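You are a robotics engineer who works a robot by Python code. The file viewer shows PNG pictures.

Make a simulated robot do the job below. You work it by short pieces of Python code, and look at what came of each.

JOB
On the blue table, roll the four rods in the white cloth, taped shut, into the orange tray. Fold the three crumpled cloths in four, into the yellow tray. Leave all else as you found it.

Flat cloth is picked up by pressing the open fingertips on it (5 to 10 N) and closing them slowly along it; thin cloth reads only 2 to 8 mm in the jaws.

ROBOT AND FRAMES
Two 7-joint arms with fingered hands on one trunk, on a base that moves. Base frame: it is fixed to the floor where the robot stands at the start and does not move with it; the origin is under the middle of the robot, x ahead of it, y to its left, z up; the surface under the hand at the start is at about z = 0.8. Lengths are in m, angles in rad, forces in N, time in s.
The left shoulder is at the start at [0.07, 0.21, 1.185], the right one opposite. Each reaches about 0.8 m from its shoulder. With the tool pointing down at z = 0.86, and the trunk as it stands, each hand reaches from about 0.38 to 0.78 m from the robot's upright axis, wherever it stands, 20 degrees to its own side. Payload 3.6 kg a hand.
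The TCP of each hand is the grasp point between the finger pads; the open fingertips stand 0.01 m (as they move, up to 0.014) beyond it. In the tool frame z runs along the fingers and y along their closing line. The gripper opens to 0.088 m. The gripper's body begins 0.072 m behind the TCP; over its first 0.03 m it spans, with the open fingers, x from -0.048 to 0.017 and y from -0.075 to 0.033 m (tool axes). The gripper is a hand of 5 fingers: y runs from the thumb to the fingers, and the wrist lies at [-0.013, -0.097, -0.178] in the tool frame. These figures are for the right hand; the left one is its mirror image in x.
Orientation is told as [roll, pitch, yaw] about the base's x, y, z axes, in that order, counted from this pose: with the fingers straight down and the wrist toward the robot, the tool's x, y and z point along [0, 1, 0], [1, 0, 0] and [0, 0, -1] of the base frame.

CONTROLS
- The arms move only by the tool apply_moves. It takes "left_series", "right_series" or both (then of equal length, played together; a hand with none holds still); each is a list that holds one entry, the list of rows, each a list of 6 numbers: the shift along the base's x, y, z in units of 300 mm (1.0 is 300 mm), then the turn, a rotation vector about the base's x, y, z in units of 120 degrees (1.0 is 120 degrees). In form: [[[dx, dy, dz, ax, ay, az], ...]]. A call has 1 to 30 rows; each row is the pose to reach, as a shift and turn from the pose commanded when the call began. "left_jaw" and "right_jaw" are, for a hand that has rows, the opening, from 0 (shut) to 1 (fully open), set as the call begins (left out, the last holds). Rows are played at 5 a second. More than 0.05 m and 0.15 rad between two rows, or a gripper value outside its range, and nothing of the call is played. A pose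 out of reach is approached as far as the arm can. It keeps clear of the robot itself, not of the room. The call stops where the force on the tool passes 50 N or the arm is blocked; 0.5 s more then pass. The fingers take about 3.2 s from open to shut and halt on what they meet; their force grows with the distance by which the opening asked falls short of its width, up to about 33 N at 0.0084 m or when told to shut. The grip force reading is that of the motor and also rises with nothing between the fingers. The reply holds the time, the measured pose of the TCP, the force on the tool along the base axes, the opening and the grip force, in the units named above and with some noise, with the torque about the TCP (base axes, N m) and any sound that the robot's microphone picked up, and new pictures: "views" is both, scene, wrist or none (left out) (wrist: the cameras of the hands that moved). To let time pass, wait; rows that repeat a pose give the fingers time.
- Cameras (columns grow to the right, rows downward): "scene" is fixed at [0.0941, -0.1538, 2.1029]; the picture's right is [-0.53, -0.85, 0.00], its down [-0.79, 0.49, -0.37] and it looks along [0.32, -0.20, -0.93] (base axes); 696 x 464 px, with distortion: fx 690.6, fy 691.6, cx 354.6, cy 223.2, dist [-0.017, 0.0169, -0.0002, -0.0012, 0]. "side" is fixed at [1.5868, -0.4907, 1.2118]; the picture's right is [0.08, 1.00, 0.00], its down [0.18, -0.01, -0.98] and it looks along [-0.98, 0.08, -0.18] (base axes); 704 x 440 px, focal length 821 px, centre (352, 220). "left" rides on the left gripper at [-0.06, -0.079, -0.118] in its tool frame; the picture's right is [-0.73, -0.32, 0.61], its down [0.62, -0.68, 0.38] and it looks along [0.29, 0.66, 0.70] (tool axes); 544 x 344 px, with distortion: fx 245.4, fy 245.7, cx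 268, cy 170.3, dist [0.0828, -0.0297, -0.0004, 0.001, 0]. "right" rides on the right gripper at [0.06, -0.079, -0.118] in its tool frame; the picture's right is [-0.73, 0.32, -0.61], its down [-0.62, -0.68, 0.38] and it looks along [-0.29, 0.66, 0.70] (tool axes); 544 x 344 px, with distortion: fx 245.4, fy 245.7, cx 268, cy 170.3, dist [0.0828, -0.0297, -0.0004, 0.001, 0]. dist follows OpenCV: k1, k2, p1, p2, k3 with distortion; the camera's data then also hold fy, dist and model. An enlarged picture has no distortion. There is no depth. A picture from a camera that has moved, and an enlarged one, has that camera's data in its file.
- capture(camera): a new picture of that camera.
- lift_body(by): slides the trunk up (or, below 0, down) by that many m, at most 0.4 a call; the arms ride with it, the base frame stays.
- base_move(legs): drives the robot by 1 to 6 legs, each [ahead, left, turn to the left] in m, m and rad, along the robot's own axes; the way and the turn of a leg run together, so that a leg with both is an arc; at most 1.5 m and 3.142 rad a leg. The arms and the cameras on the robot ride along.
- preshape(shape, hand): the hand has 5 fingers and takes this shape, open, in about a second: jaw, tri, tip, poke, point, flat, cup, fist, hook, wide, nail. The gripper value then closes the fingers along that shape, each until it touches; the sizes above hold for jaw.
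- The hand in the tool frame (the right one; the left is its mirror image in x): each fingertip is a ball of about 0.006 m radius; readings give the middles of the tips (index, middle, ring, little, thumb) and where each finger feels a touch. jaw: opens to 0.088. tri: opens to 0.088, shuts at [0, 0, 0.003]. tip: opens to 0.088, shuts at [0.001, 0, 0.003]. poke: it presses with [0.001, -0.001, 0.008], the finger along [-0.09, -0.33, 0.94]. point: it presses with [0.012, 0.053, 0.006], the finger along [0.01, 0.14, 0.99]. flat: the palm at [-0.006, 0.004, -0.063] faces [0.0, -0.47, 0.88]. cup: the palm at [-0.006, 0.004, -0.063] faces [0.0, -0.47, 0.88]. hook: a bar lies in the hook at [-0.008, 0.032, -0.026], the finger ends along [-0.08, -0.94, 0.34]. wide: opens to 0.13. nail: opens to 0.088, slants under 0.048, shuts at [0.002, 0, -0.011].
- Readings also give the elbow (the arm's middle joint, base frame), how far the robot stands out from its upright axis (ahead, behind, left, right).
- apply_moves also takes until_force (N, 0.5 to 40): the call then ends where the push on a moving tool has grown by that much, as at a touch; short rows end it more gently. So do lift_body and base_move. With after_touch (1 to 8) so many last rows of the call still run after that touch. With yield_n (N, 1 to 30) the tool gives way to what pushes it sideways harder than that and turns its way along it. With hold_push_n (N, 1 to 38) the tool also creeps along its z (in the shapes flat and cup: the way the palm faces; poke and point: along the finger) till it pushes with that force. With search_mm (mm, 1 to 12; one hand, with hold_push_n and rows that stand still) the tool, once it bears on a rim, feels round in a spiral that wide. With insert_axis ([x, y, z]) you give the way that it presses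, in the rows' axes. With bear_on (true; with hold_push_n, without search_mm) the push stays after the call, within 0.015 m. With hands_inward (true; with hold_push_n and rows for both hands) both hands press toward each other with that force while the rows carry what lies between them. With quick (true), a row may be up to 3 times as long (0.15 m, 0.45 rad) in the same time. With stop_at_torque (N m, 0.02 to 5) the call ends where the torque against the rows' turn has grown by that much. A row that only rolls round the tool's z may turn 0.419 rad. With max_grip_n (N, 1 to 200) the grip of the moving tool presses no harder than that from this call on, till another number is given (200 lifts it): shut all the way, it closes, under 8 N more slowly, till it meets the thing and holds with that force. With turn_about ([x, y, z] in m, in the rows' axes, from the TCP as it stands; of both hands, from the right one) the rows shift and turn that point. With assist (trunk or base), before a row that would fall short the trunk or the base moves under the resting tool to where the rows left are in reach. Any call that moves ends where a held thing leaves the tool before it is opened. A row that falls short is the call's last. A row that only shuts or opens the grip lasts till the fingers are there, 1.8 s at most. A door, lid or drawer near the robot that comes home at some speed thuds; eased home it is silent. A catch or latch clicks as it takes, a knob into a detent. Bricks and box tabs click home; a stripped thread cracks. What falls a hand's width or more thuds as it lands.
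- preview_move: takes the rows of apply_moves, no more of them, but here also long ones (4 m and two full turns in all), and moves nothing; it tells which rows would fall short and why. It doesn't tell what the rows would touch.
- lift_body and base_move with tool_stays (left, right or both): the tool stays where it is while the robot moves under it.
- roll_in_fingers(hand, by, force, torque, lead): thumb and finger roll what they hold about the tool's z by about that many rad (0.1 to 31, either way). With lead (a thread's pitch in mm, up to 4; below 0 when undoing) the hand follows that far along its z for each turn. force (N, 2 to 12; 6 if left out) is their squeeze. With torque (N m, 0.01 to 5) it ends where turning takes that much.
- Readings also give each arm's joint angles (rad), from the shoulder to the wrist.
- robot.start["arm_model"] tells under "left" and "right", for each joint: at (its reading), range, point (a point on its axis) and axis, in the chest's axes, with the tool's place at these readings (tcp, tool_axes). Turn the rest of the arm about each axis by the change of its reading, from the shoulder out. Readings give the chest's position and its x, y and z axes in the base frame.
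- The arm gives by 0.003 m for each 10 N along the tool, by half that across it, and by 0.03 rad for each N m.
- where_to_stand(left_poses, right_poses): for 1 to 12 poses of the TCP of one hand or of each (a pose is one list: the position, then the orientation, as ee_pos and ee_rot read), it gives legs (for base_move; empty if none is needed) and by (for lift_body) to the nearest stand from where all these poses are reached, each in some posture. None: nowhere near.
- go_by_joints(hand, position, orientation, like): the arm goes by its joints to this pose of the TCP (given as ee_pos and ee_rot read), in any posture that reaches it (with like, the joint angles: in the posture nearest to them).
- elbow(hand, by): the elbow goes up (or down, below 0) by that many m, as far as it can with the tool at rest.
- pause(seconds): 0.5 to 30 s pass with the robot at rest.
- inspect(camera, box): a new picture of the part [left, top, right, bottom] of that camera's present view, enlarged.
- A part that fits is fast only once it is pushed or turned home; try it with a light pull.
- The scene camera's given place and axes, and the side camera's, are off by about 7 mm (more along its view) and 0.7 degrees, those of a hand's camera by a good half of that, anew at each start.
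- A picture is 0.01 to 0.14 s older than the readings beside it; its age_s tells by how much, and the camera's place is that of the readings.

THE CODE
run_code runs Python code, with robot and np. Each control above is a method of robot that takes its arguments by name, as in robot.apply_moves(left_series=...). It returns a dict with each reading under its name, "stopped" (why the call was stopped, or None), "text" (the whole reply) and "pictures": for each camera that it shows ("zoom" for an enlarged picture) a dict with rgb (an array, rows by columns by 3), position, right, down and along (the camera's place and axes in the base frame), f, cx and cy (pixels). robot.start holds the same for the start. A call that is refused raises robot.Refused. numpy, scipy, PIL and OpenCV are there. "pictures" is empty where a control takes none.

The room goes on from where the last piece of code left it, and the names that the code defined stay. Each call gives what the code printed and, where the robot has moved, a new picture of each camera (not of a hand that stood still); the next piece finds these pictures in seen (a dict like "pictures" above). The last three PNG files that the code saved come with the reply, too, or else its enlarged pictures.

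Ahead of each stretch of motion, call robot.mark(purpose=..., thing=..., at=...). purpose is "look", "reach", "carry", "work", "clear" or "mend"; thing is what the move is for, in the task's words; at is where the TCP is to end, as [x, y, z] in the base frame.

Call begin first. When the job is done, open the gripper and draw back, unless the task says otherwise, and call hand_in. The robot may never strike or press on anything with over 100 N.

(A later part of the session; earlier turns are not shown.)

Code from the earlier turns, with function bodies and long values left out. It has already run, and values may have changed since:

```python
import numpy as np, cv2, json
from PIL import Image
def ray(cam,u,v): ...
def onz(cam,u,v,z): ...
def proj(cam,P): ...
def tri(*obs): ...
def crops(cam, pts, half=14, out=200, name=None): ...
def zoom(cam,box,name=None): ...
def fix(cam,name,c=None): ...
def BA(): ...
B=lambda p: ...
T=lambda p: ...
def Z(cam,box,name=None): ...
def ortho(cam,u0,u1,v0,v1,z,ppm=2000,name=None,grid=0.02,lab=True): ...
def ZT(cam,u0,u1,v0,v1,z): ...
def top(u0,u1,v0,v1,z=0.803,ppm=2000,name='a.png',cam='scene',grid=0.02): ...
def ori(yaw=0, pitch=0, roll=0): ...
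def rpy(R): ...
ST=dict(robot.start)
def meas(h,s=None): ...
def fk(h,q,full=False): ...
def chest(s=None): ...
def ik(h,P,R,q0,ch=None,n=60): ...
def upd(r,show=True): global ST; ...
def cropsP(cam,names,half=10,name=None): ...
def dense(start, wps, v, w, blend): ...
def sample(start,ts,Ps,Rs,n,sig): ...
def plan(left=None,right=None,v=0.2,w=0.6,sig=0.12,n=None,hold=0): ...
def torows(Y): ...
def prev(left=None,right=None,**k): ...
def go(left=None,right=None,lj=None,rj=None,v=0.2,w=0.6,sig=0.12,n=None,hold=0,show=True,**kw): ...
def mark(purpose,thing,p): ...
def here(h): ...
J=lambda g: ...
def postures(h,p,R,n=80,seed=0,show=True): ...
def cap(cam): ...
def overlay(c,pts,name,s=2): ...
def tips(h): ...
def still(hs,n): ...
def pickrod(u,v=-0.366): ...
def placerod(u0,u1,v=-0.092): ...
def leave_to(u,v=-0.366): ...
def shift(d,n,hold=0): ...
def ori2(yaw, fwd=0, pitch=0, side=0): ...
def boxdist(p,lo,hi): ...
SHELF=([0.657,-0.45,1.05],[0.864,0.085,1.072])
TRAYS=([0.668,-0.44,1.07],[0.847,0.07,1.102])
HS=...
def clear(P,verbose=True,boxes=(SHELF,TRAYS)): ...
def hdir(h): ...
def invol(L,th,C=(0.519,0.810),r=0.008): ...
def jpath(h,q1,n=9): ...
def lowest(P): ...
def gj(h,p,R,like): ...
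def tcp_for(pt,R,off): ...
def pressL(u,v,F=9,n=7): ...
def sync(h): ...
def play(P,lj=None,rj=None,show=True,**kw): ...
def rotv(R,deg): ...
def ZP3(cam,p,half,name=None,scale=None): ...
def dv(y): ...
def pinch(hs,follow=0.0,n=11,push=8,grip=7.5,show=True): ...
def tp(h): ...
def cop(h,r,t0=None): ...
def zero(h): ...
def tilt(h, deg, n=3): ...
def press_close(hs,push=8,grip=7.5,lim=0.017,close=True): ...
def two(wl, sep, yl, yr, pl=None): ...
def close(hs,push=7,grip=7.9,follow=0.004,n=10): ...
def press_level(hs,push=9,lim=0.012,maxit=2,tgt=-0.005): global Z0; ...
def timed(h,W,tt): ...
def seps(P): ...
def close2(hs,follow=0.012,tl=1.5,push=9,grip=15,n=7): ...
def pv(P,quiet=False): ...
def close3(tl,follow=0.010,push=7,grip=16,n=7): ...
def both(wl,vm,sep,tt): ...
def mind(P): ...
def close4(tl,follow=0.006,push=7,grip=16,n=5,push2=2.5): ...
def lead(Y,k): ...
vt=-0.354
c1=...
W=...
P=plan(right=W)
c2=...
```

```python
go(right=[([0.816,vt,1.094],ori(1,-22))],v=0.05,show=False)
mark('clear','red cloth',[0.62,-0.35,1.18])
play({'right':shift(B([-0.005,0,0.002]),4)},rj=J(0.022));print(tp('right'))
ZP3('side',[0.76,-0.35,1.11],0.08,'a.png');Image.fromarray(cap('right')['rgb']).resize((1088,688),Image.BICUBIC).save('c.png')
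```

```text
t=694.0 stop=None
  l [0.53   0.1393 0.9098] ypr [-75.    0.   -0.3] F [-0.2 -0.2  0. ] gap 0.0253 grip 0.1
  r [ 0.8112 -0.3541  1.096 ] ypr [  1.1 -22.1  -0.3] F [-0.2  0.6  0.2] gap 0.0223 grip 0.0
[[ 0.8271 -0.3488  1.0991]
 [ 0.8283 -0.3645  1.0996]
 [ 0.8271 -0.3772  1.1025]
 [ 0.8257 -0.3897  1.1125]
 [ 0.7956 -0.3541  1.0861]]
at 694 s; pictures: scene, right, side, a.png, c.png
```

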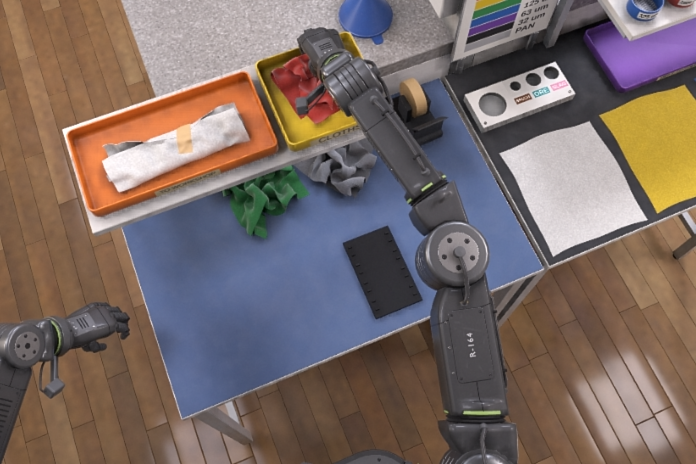

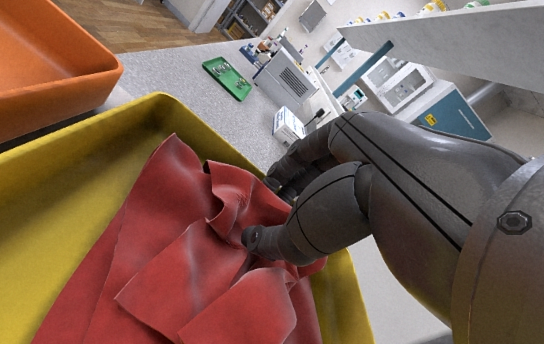

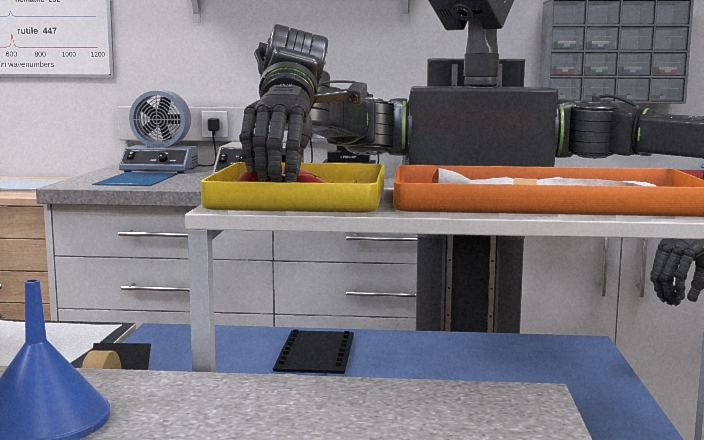

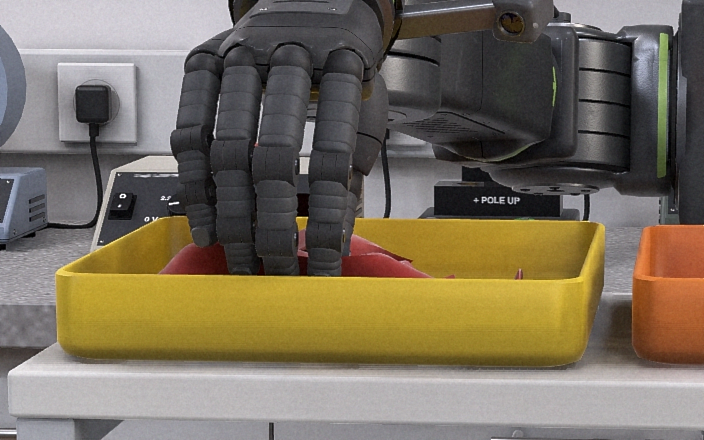

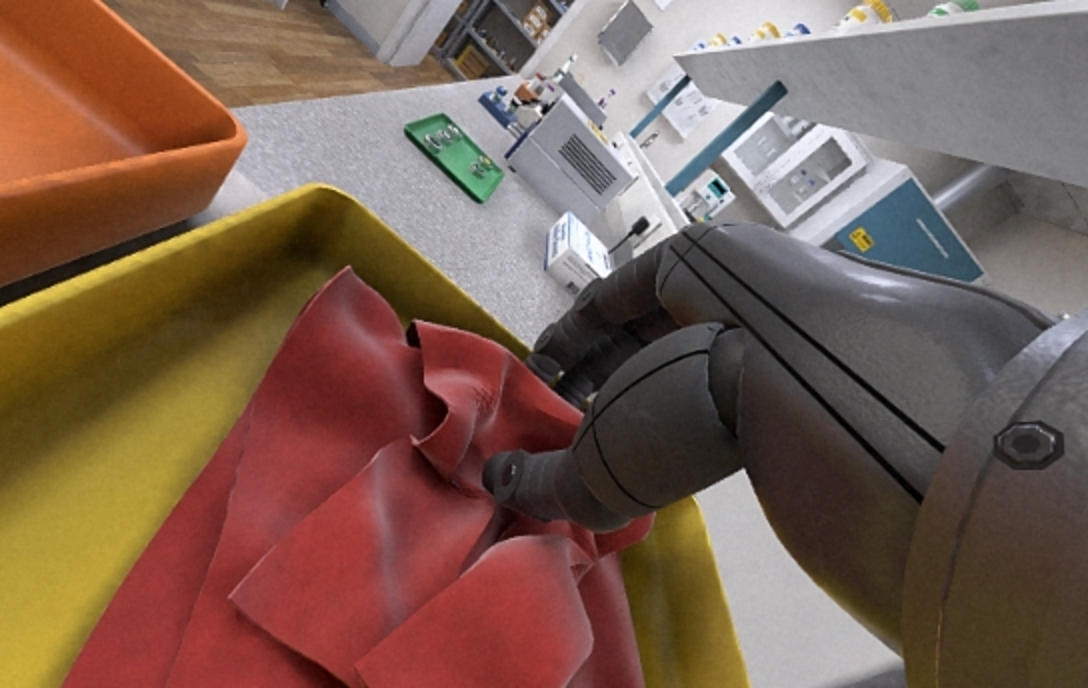

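```python
W=[([0.808,vt,1.135],ori(1,-24),0.1),([0.72,vt,1.17],ori(1,-22),0.2),([0.62,vt,1.17],ori(5,-20),0.2)]
P=plan(right=W)
if pv(P):
    play(P)
    ZP3('side',[0.76,-0.35,1.10],0.07,'a.png');c2=ZP3('scene',[0.757,-0.35,1.09],0.11);ortho(c2,0.65,0.87,-0.46,-0.24,1.085,4000,'b.png');ZP3('right',[0.76,-0.35,1.085],0.09,'c.png')
```

```text
['every row is in reach'] 9
right shelf clearance (np.float64(0.009), 0, 5) ik err 0.0002 q [ 2.05  0.97 -1.59  1.68  1.28 -1.12  0.71] elbow [ 0.2541 -0.5463  1.1972]
right table clearance (np.float64(0.309), 0, 5)
t=696.9 stop=None
  l [0.5301 0.1389 0.9098] ypr [-75.    0.   -0.3] F [-0.5 -0.6  0.4] gap 0.0253 grip 0.1
  r [ 0.6201 -0.3536  1.1703] ypr [  5.  -19.8  -0.3] F [-0.5  0.4  0.1] gap 0.0223 grip 0.1
at 697 s; pictures: scene, right, side, a.png, b.png, c.png
```

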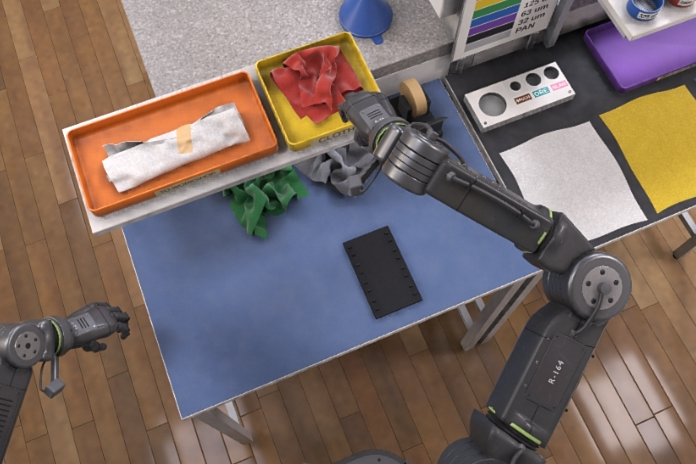

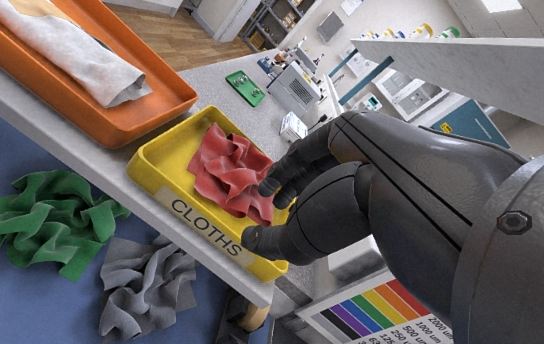

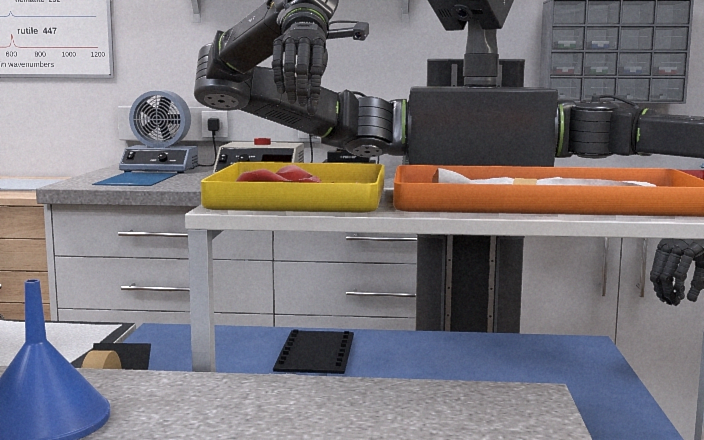

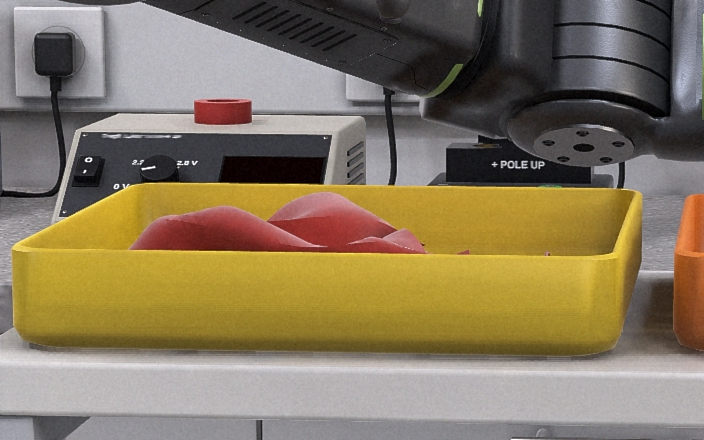

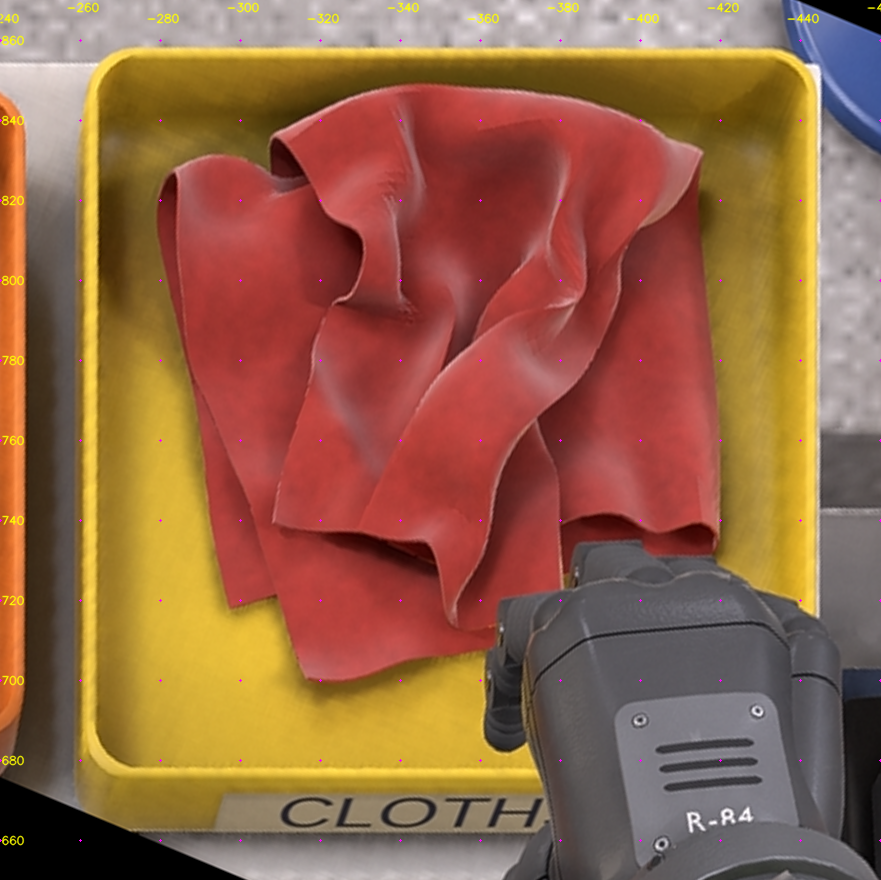

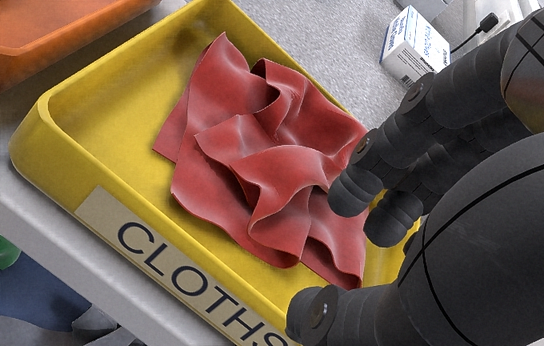

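```python
print(ST['text'])
am=robot.start['arm_model']['right']
print(am)
print(HS,SHELF,TRAYS)
```

```text
clock: 696.9
left_ee_pos: [0.5456, 0.0513, 0.9098]
left_ee_rot: [-0.005, 0.0, -1.471]
left_ft_force: [-0.6, -0.5, 0.4]
left_ft_torque: [0.1, -0.07, 0.03]
left_finger_gap: 0.0253
left_grip_force: 0.1
left_shape: jaw
left_fingertips: [[-0.0047, 0.0178, 0.0027], [0.0097, 0.0193, 0.0037], [0.0231, 0.0189, 0.0008], [0.0357, 0.0212, -0.0093], [-0.0001, -0.0199, 0.0031]]
left_joint angles: [1.522, 1.065, -1.555, 1.614, 2.033, -1.1, -0.885]
left_elbow: [0.307, 0.317, 1.097]
right_ee_pos: [0.5547, -0.4493, 1.1703]
right_ee_rot: [-0.005, -0.346, -0.075]
right_ft_force: [-0.4, 0.5, 0.1]
right_ft_torque: [-0.03, -0.03, -0.06]
right_finger_gap: 0.0223
right_grip_force: 0.1
right_shape: jaw
right_fingertips: [[0.005, 0.016, 0.0031], [-0.0107, 0.017, 0.0031], [-0.0234, 0.0168, -0.0001], [-0.0359, 0.019, -0.0099], [0.0004, -0.0181, 0.0033]]
right_joint angles: [2.07, 0.965, -1.6, 1.681, 1.276, -1.129, 0.717]
right_elbow: [0.161, -0.582, 1.199]
right joints allow a turn about the tool's z of: [1.396, -1.396]
trunk travel left (down, up): [-0.641, 0.299]
robot x, y, heading: [-0.012, -0.1046, -0.16]
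stands out: [0.65, 0.27, 0.53, 0.51]
chest position: [-0.0055, -0.1023, 1.1049]
chest axes: [[0.9869, -0.161, -0.0029], [0.161, 0.987, -0.0001], [0.0029, -0.0004, 1.0]]
{'at': [-1.11143, 1.21597, 1.59349, 2.29738, 1.51774, -1.41337, 0.37507], 'range': [[-1.15192, 2.96706], [-0.40143, 2.56563], [-2.56563, 2.56563], [0.03491, 2.51327], [-2.86234, 2.86234], [-1.41372, 1.41372], [-3.00197, 3.00197]], 'point': [[0.0677, -0.14, 0.0006], [0.0677, -0.2079, 0.0007], [0.0391, -0.2942, -0.0134], [-0.0035, -0.5057, -0.0334], [0.0828, -0.4989, 0.0117], [0.2464, -0.4268, 0.0967], [0.2797, -0.4269, 0.0529]], 'axis': [[0.0, -1.0, 0.002], [-0.4451, 0.0018, 0.8955], [-0.3111, -0.938, -0.1527], [-0.4641, 0.0097, 0.8857], [0.8266, 0.3642, 0.4291], [0.2934, -0.9295, 0.2237], [0.6039, -0.0012, -0.7971]], 'slides': [False, False, False, False, False, False, False], 'tcp': [0.3438, -0.4145, -0.0809], 'tool_axes': [[-0.0015, 1.0, -0.0027], [1.0, 0.0015, 0.0026], [0.0026, -0.0027, -1.0]]}
[((-0.013, -0.097, -0.178), 0.05), ((-0.013, -0.063, -0.134), 0.035), ((-0.013, -0.03, -0.09), 0.036), ((-0.013, 0.005, -0.06), 0.036), ((0.06, -0.079, -0.118), 0.02), ((-0.012, 0.04, -0.025), 0.028)] ([0.657, -0.45, 1.05], [0.864, 0.085, 1.072]) ([0.668, -0.44, 1.07], [0.847, 0.07, 1.102])
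at 697 s; pictures: none, as the robot has not moved
```

```python
Rs=ori(80,-1.5,-42);fi=[0.005,0.006,0.003]
p0=tcp_for([0.754,-0.321,1.088],Rs,fi)
W=[([0.67,-0.34,1.16],ori(45,-8,-22)),(p0+[-0.012,0,0.05],Rs),(p0+[0,0,0.02],Rs,0.08),(p0,Rs,0.05)]
P=plan(right=W,v=0.15,w=0.62)
Pl=plan(right=W+[(p0+[-0.007,-0.04,-0.004],Rs)],v=0.15,w=0.62)
pv(Pl);pv(P)
# finer check against the tray walls
def traycheck(p,R,gap):
    g=gap/2+0.006;out=[]
    pts=[((0.06,-0.079,-0.118),0.02,'cam'),((0.035,-0.07,-0.125),0.012,'arm')]+[((0,-g-0.004,-0.03),0.01,'th1'),((0,-0.5*g-0.02,-0.06),0.014,'th2'),((0.005,g+0.012,-0.024),0.009,'ix1'),((0.005,0.5*g+0.02,-0.055),0.011,'ix2'),((0,0,-0.08),0.024,'palm'),((0,-0.04,-0.11),0.025,'body')]
    for c,r,n in pts:
        s=T(B(p)+R@np.array(c))
        d=min(boxdist(s,*b) for b in [([0.668,-0.44,1.07],[0.674,-0.26,1.101]),([0.841,-0.44,1.07],[0.847,-0.26,1.101]),([0.668,-0.441,1.07],[0.847,-0.435,1.101]),([0.668,-0.266,1.07],[0.847,-0.24,1.101]),SHELF])-r
        out.append((n,round(float(d),3)))
    print(out)
traycheck(p0+[0,0,-0.004],Rs,0);traycheck(p0+[-0.007,-0.04,-0.004],Rs,0.08)
```

```text
['every row is in reach'] 19
right shelf clearance (np.float64(-0.013), 18, 5) ik err 0.0002 q [ 1.71  0.63 -1.35  0.8   1.93 -1.03 -1.54] elbow [ 0.3411 -0.466   1.1479]
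right table clearance (np.float64(0.287), 18, 5)
['every row is in reach'] 18
right shelf clearance (np.float64(-0.009), 17, 5) ik err 0.0002 q [ 1.72  0.56 -1.38  0.81  1.9  -0.99 -1.47] elbow [ 0.3504 -0.4478  1.1524]
right table clearance (np.float64(0.291), 17, 5)
[('cam', 0.04), ('arm', 0.053), ('th1', 0.029), ('th2', 0.035), ('ix1', 0.023), ('ix2', 0.031), ('palm', 0.031), ('body', 0.044)]
[('cam', 0.045), ('arm', 0.057), ('th1', 0.013), ('th2', 0.027), ('ix1', 0.024), ('ix2', 0.038), ('palm', 0.028), ('body', 0.044)]
at 697 s; pictures: scene, side
```

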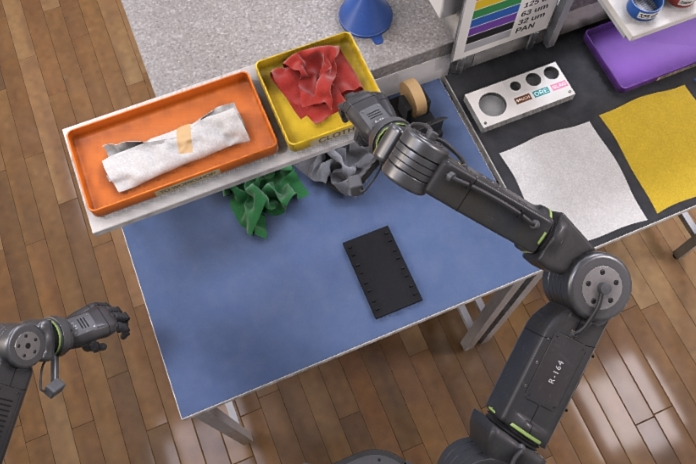

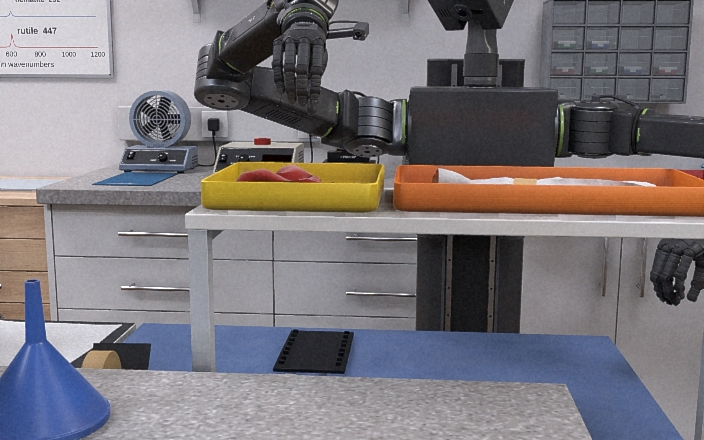

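```python
mark('work','red cloth',p0)
play(P,rj=J(0.002))
r=play({'right':shift(np.array([0,0,-0.010]),4)},until_force=3.0);print(tp('right'))
c2=ZP3('scene',[0.757,-0.35,1.09],0.11);ortho(c2,0.65,0.87,-0.46,-0.24,1.085,4000,'b.png');Image.fromarray(cap('right')['rgb']).resize((1088,688),Image.BICUBIC).save('c.png')
```

```text
t=700.9 stop=None
  l [0.5301 0.1391 0.9098] ypr [-75.    0.   -0.3] F [-0.5 -0.7  0.2] gap 0.0253 grip 0.1
  r [ 0.7549 -0.3267  1.0932] ypr [ 80.   -1.5 -42.2] F [-1.   0.7  0.9] gap 0.0024 grip 0.1
t=702.5 stop=stopped in row 4 (right hand): the force on the tool changed by as much as was asked; the commanded pose now lies on the row's line, as far along as the tool got
  l [0.53   0.1392 0.9097] ypr [-75.1   0.   -0.3] F [-1.2 -0.4 -0.1] gap 0.0253 grip 0.0
  r [ 0.7552 -0.3265  1.0877] ypr [ 80.   -1.6 -42.3] F [0.2 1.  3.2] gap 0.0031 grip 0.0
   ["stopped in row 4 (right hand): the force on the tool changed by as much as was asked; the commanded pose now lies on the row's line, as far along as the tool got"]
[[ 0.7544 -0.3191  1.082 ]
 [ 0.7654 -0.3221  1.0924]
 [ 0.7735 -0.3235  1.1026]
 [ 0.7766 -0.3208  1.1197]
 [ 0.7555 -0.3338  1.0854]]
at 702 s; pictures: scene, right, side, b.png, c.png
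```

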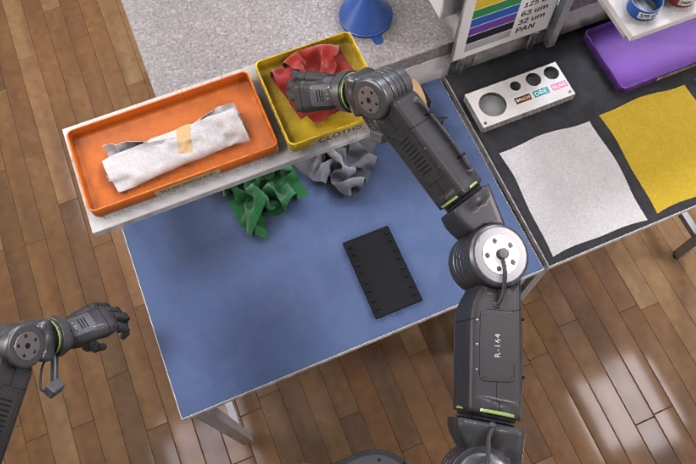

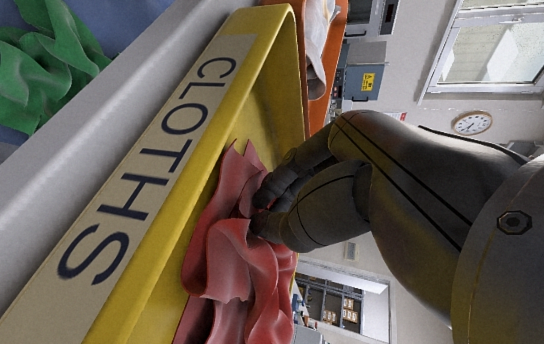

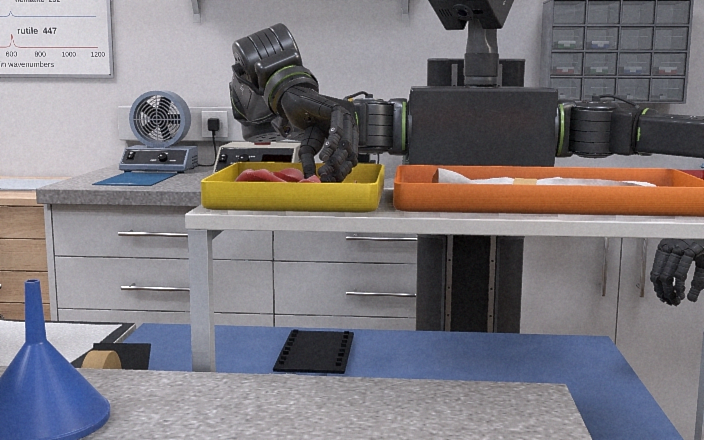

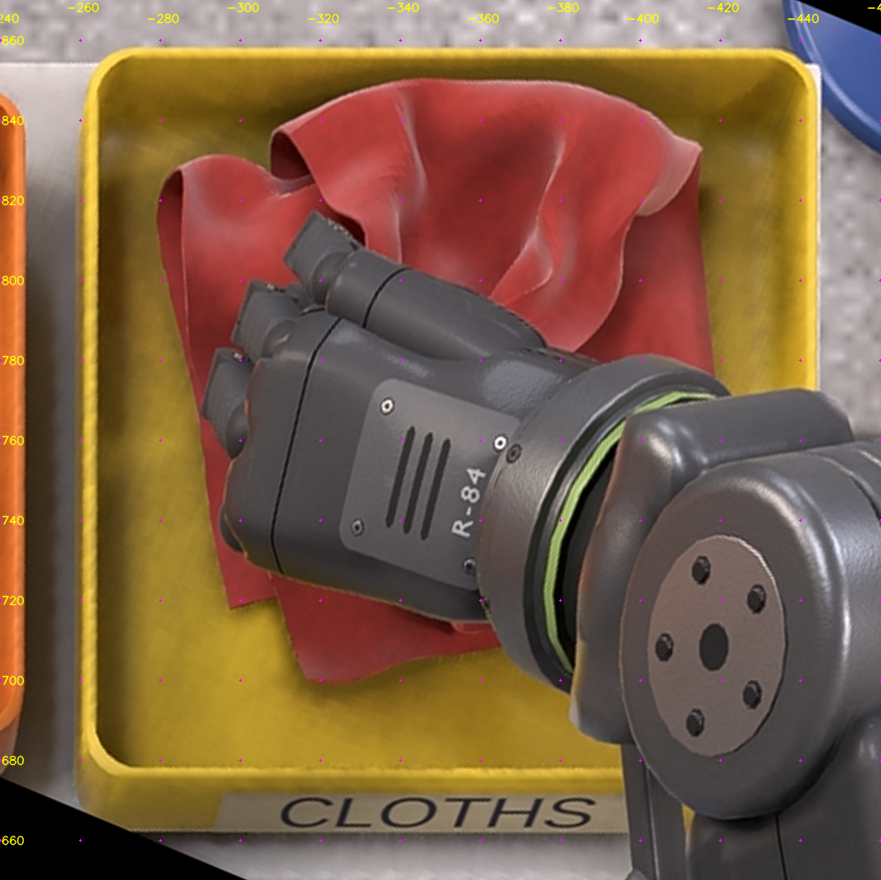

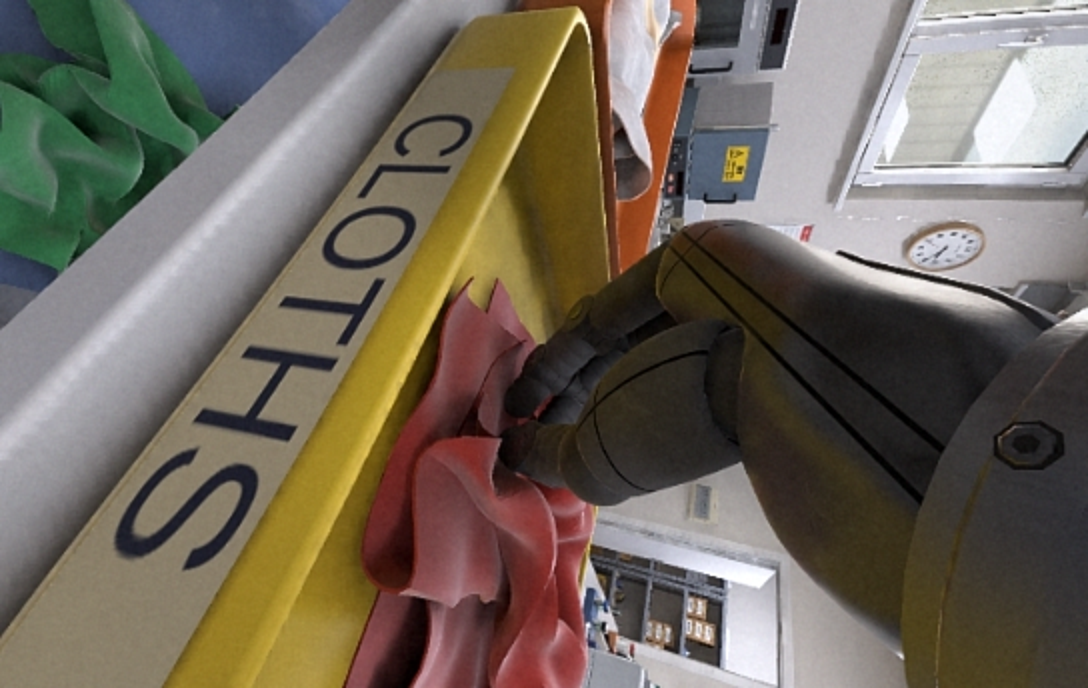

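```python
g=0.003
for g2 in (0.028,0.054,0.080):
    r=play({'right':shift(-hdir('right')*(g2-g)/2,4)},rj=J(g2),show=False);g=g2
    print(tp('right')[[0,4]].tolist(),T(r['right_ft_force']))
c2=ZP3('scene',[0.757,-0.35,1.09],0.11);ortho(c2,0.65,0.87,-0.46,-0.24,1.085,4000,'b.png');Image.fromarray(cap('right')['rgb']).resize((1088,688),Image.BICUBIC).save('c.png');ZP3('side',[0.76,-0.35,1.10],0.07,'a.png');
```

```text
[[0.7534, -0.3216, 1.0826], [0.7483, -0.3395, 1.0881]] [-0.9674  0.9561  0.5   ]
[[0.7554, -0.3179, 1.0826], [0.7477, -0.3864, 1.0839]] [-0.9496  1.4657  1.2   ]
[[0.7556, -0.3201, 1.083], [0.742, -0.4106, 1.0844]] [-1.1308  1.3346  0.6   ]
at 707 s; pictures: scene, right, side, b.png, c.png, a.png
```

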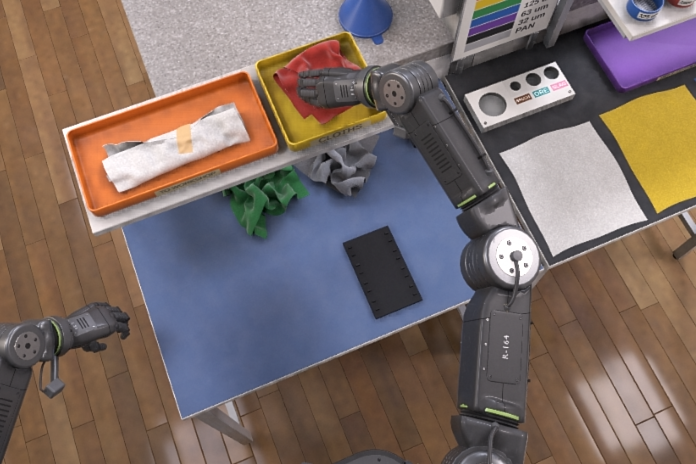

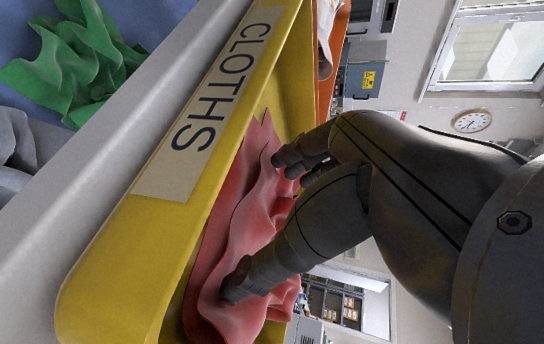

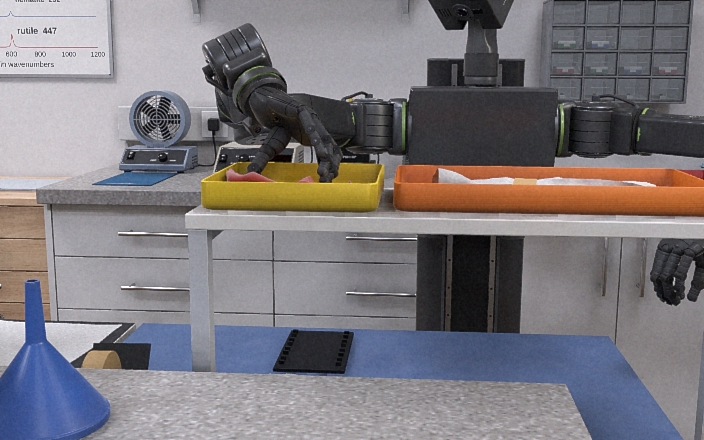

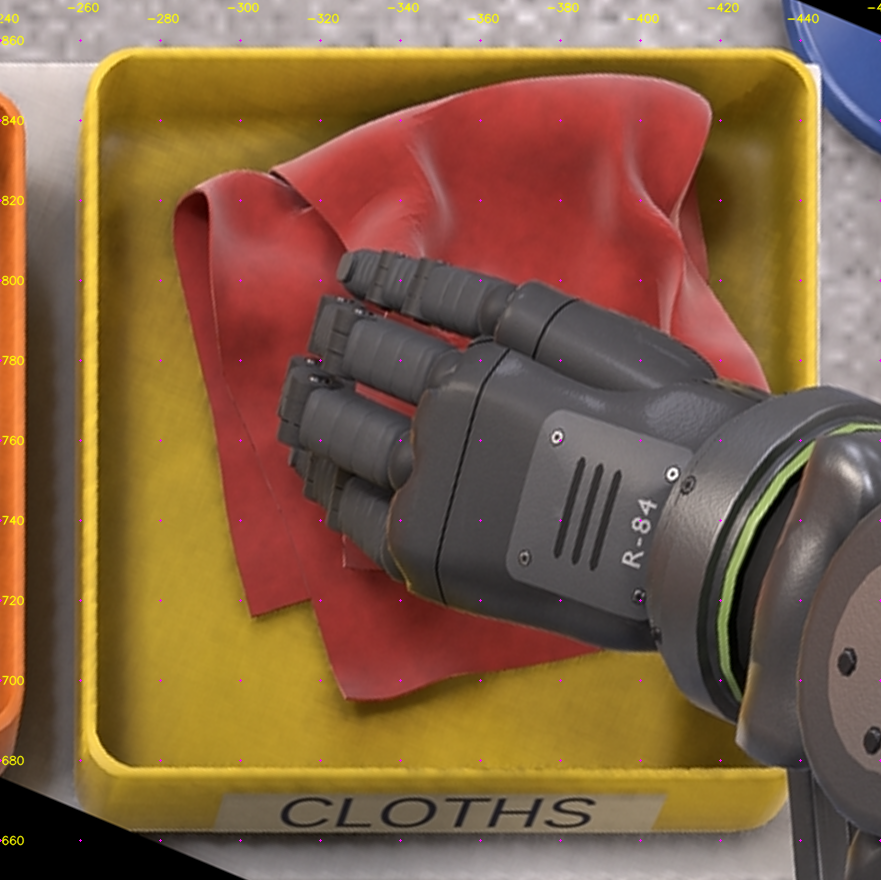

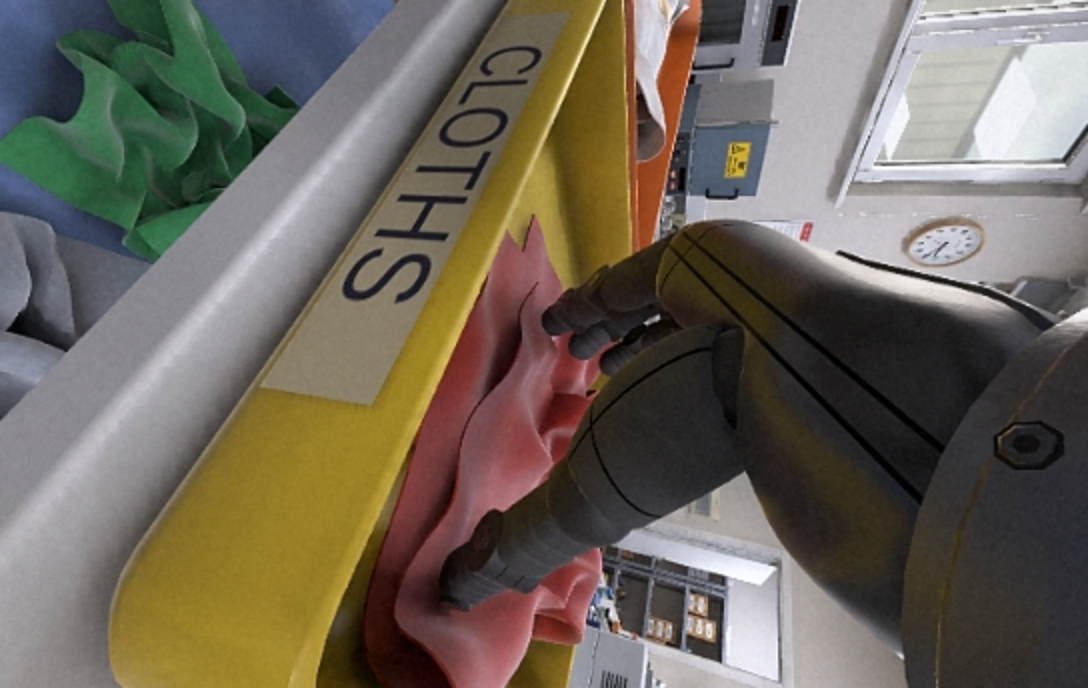

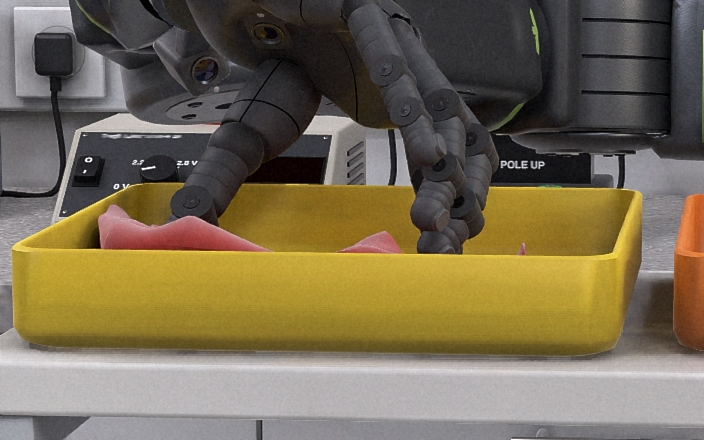

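```python
p=here('right')
mark('clear','red cloth',[0.62,-0.36,1.17])
P=plan(right=[(p+[-0.004,0,0.04],Rs,0.08),([0.63,-0.36,1.165],ori(65,-3,-35))],v=0.15)
pv(P);play(P,rj=J(0.03))
ZP3('side',[0.76,-0.35,1.10],0.07,'a.png');c2=ZP3('scene',[0.757,-0.35,1.09],0.11);ortho(c2,0.65,0.87,-0.46,-0.24,1.085,4000,'b.png');ZP3('right',[0.76,-0.35,1.085],0.09,'c.png');
```

```text
['every row is in reach'] 9
right shelf clearance (np.float64(-0.011), 0, 5) ik err 0.0001 q [ 1.94  0.93 -1.45  1.47  1.69 -1.11 -0.74] elbow [ 0.2699 -0.5387  1.1844]
right table clearance (np.float64(0.289), 0, 5)
t=709.3 stop=None
  l [0.5301 0.1388 0.9097] ypr [-75.    0.   -0.3] F [-1.3 -0.6 -0.5] gap 0.0253 grip 0.1
  r [ 0.6298 -0.3598  1.1646] ypr [ 65.   -3.1 -35.2] F [-0.6 -0.2  0.1] gap 0.0304 grip 0.2
at 709 s; pictures: scene, right, side, a.png, b.png, c.png
```

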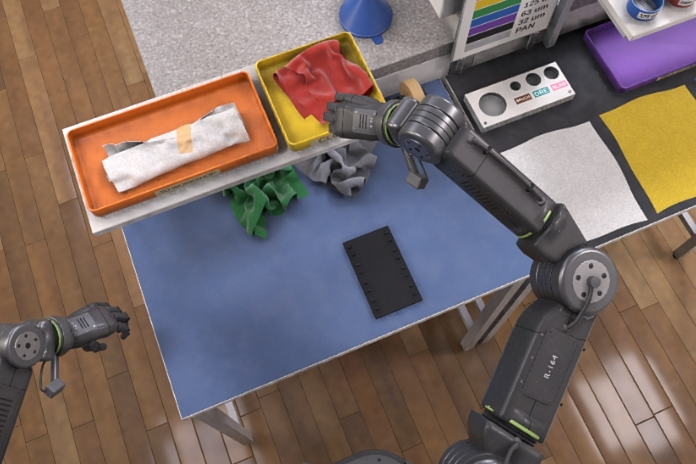

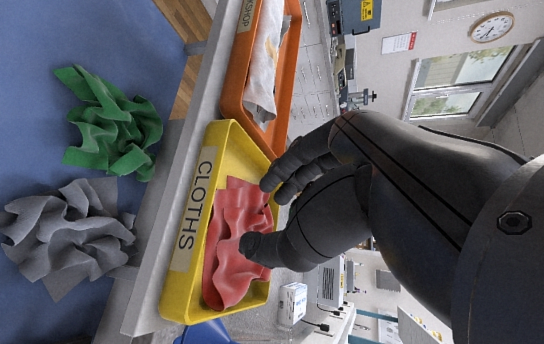

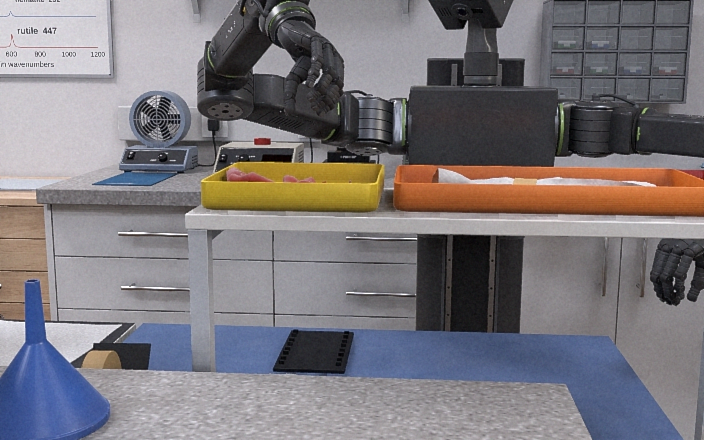

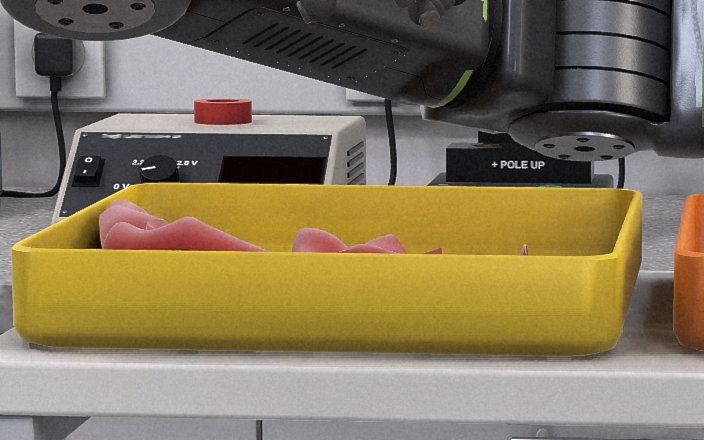

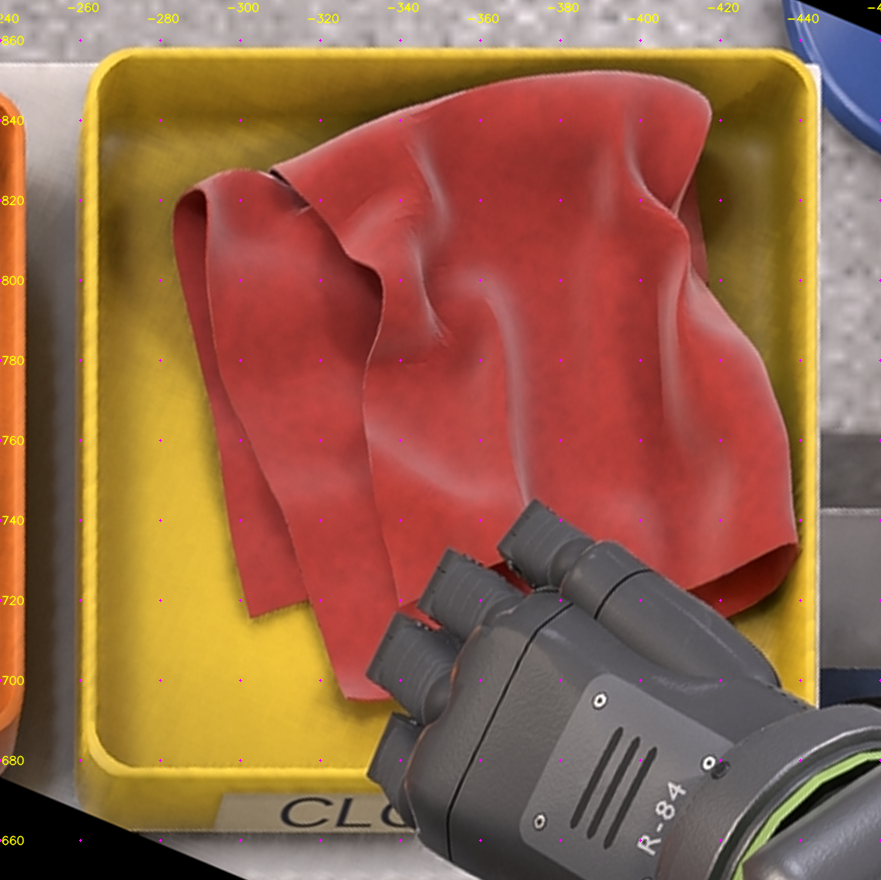

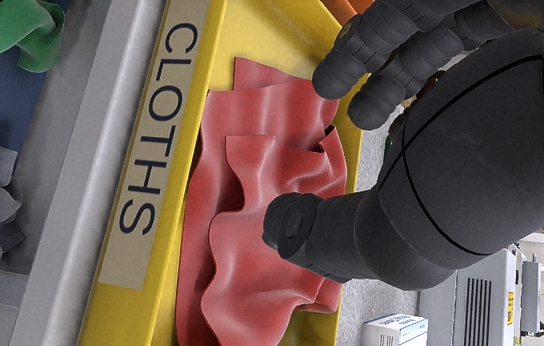

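```python
Rs2=ori(75,5,-38);fi=np.array(ST['right_fingertips'][0])
p0=tcp_for([0.742,-0.349,1.0835],Rs2,fi)
traycheck(p0,Rs2,0.03)
P=plan(right=[(p0+[-0.015,0,0.05],Rs2),(p0+[0,0,0.015],Rs2,0.1),(p0,Rs2,0.04)],v=0.15);pv(P)
mark('work','red cloth',p0+[-0.008,0.036,0]);play(P)
play({'right':lead(shift(B([-0.010,0.036,0]),6),2)},hold_push_n=2.5);print(tp('right')[[0,4]])
p=here('right');mark('clear','red cloth',[0.58,-0.36,1.15])
P=plan(right=[(p+[-0.004,0,0.04],Rs2,0.08),([0.66,-0.34,1.16],ori(55,-5,-28)),([0.58,-0.36,1.15],ori(30,-15,-12))],v=0.2);pv(P);play(P)
ZP3('side',[0.76,-0.35,1.10],0.07,'a.png');c2=ZP3('scene',[0.757,-0.35,1.09],0.11);ortho(c2,0.65,0.87,-0.46,-0.24,1.085,4000,'b.png');ZP3('right',[0.76,-0.35,1.085],0.09,'c.png');
```

```text
[('cam', 0.063), ('arm', 0.074), ('th1', 0.033), ('th2', 0.031), ('ix1', 0.023), ('ix2', 0.035), ('palm', 0.032), ('body', 0.055)]
['every row is in reach'] 9
right shelf clearance (np.float64(-0.016), 8, 5) ik err 0.0002 q [ 1.76  0.6  -1.41  0.83  1.79 -1.09 -1.36] elbow [ 0.3425 -0.4599  1.1624]
right table clearance (np.float64(0.284), 8, 5)
t=711.4 stop=None
  l [0.53   0.139  0.9098] ypr [-75.    0.   -0.3] F [-1.8 -0.3 -0.6] gap 0.0253 grip 0.0
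  r [ 0.7386 -0.3693  1.0909] ypr [ 74.8   5.  -38. ] F [-0.7 -0.3  1. ] gap 0.0304 grip 0.1
t=713.6 stop=None
  l [0.5294 0.1386 0.9102] ypr [-75.1   0.   -0.2] F [-1.6 -0.3 -1. ] gap 0.0253 grip 0.1
  r [ 0.7312 -0.3361  1.0885] ypr [ 74.6   4.7 -38.2] F [-1.  -4.4 10.1] gap 0.0291 grip 0.1
[[ 0.7349 -0.3203  1.0827]
 [ 0.7261 -0.3574  1.0894]]
['every row is in reach'] 13
right shelf clearance (np.float64(-0.016), 0, 5) ik err 0.0001 q [ 1.96  1.08 -1.46  1.76  1.47 -1.12  0.19] elbow [ 0.2334 -0.5673  1.1744]
right table clearance (np.float64(0.284), 0, 5)
t=716.7 stop=None
  l [0.53   0.1388 0.9098] ypr [-75.    0.   -0.3] F [-0.4 -0.4 -0.8] gap 0.0253 grip 0.0
  r [ 0.5797 -0.3576  1.1486] ypr [ 30.1 -15.1 -12.3] F [0.2 0.2 0.2] gap 0.0308 grip 0.0
at 717 s; pictures: scene, right, side, a.png, b.png, c.png
```

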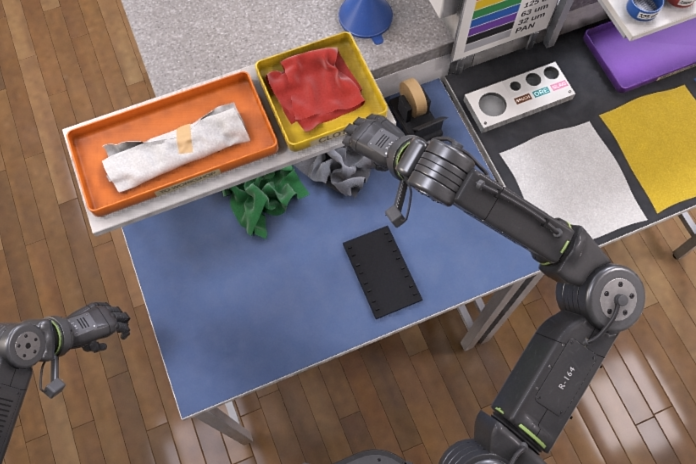

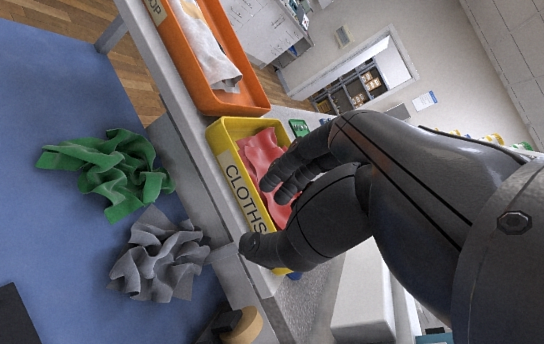

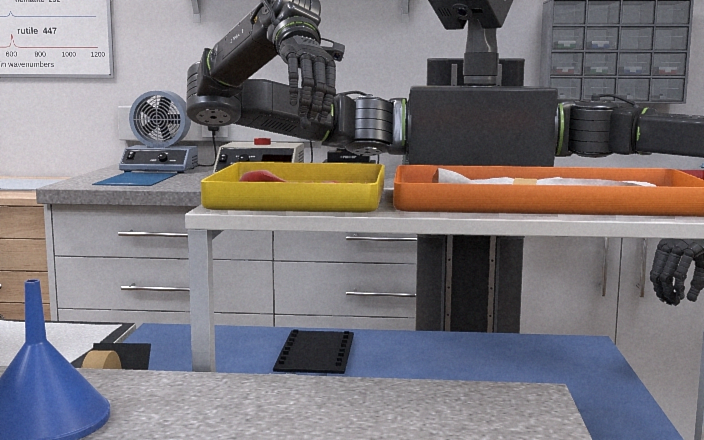

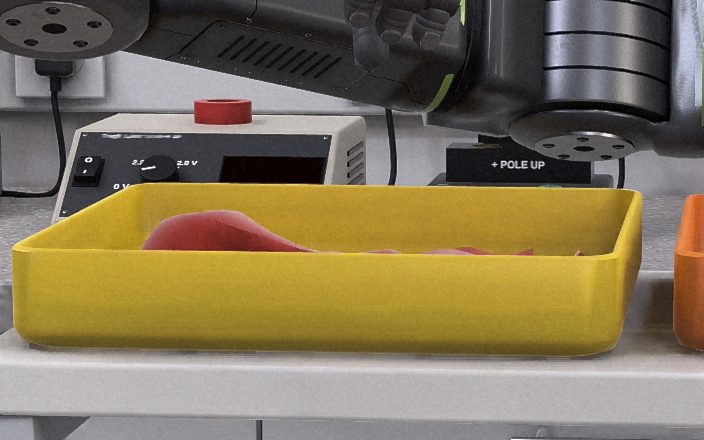

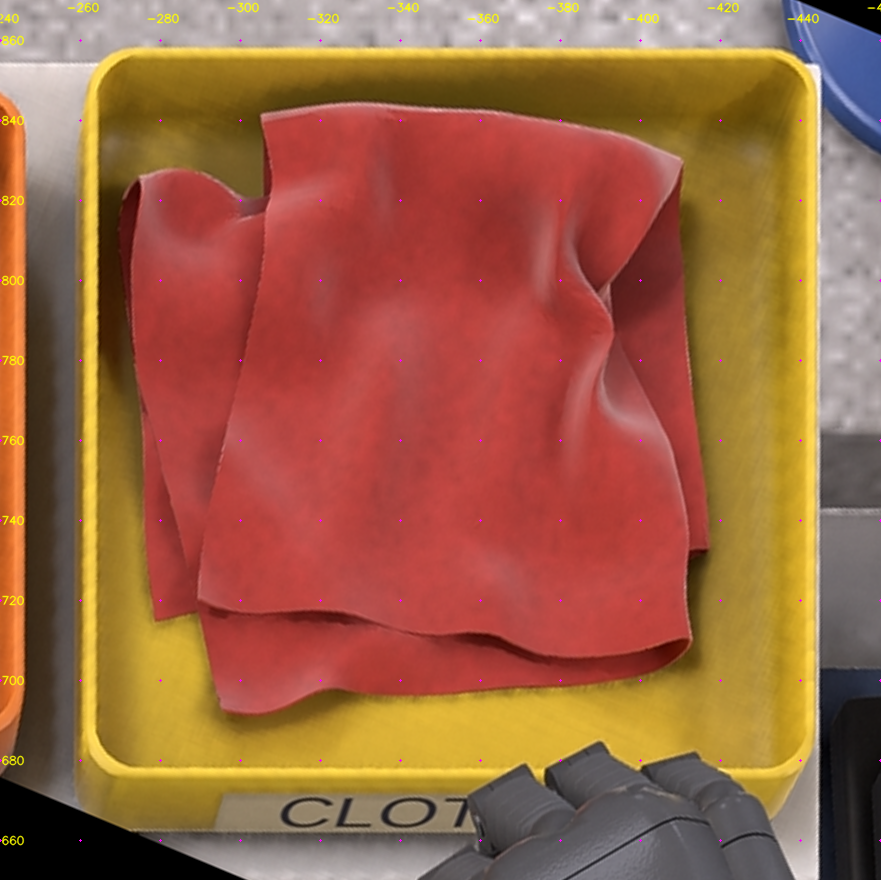

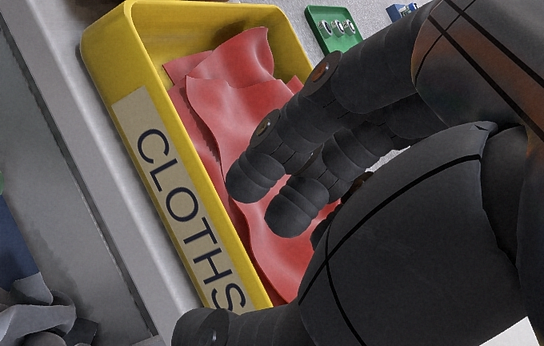

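```python
cs=top(0.62,0.86,-0.50,-0.10,z=0.805,name='a.png',ppm=3000)
cr=ZP3('right',[0.745,-0.21,0.81],0.11);Image.fromarray(cr['rgb']).resize((1088,692),Image.BICUBIC).save('b.png')
cl=ZP3('left',[0.745,-0.21,0.81],0.11);Image.fromarray(cl['rgb']).resize((1088,692),Image.BICUBIC).save('c.png')
G1,G2,G3=cs,cr,cl
```

```text
at 717 s; pictures: a.png, b.png, c.png
```

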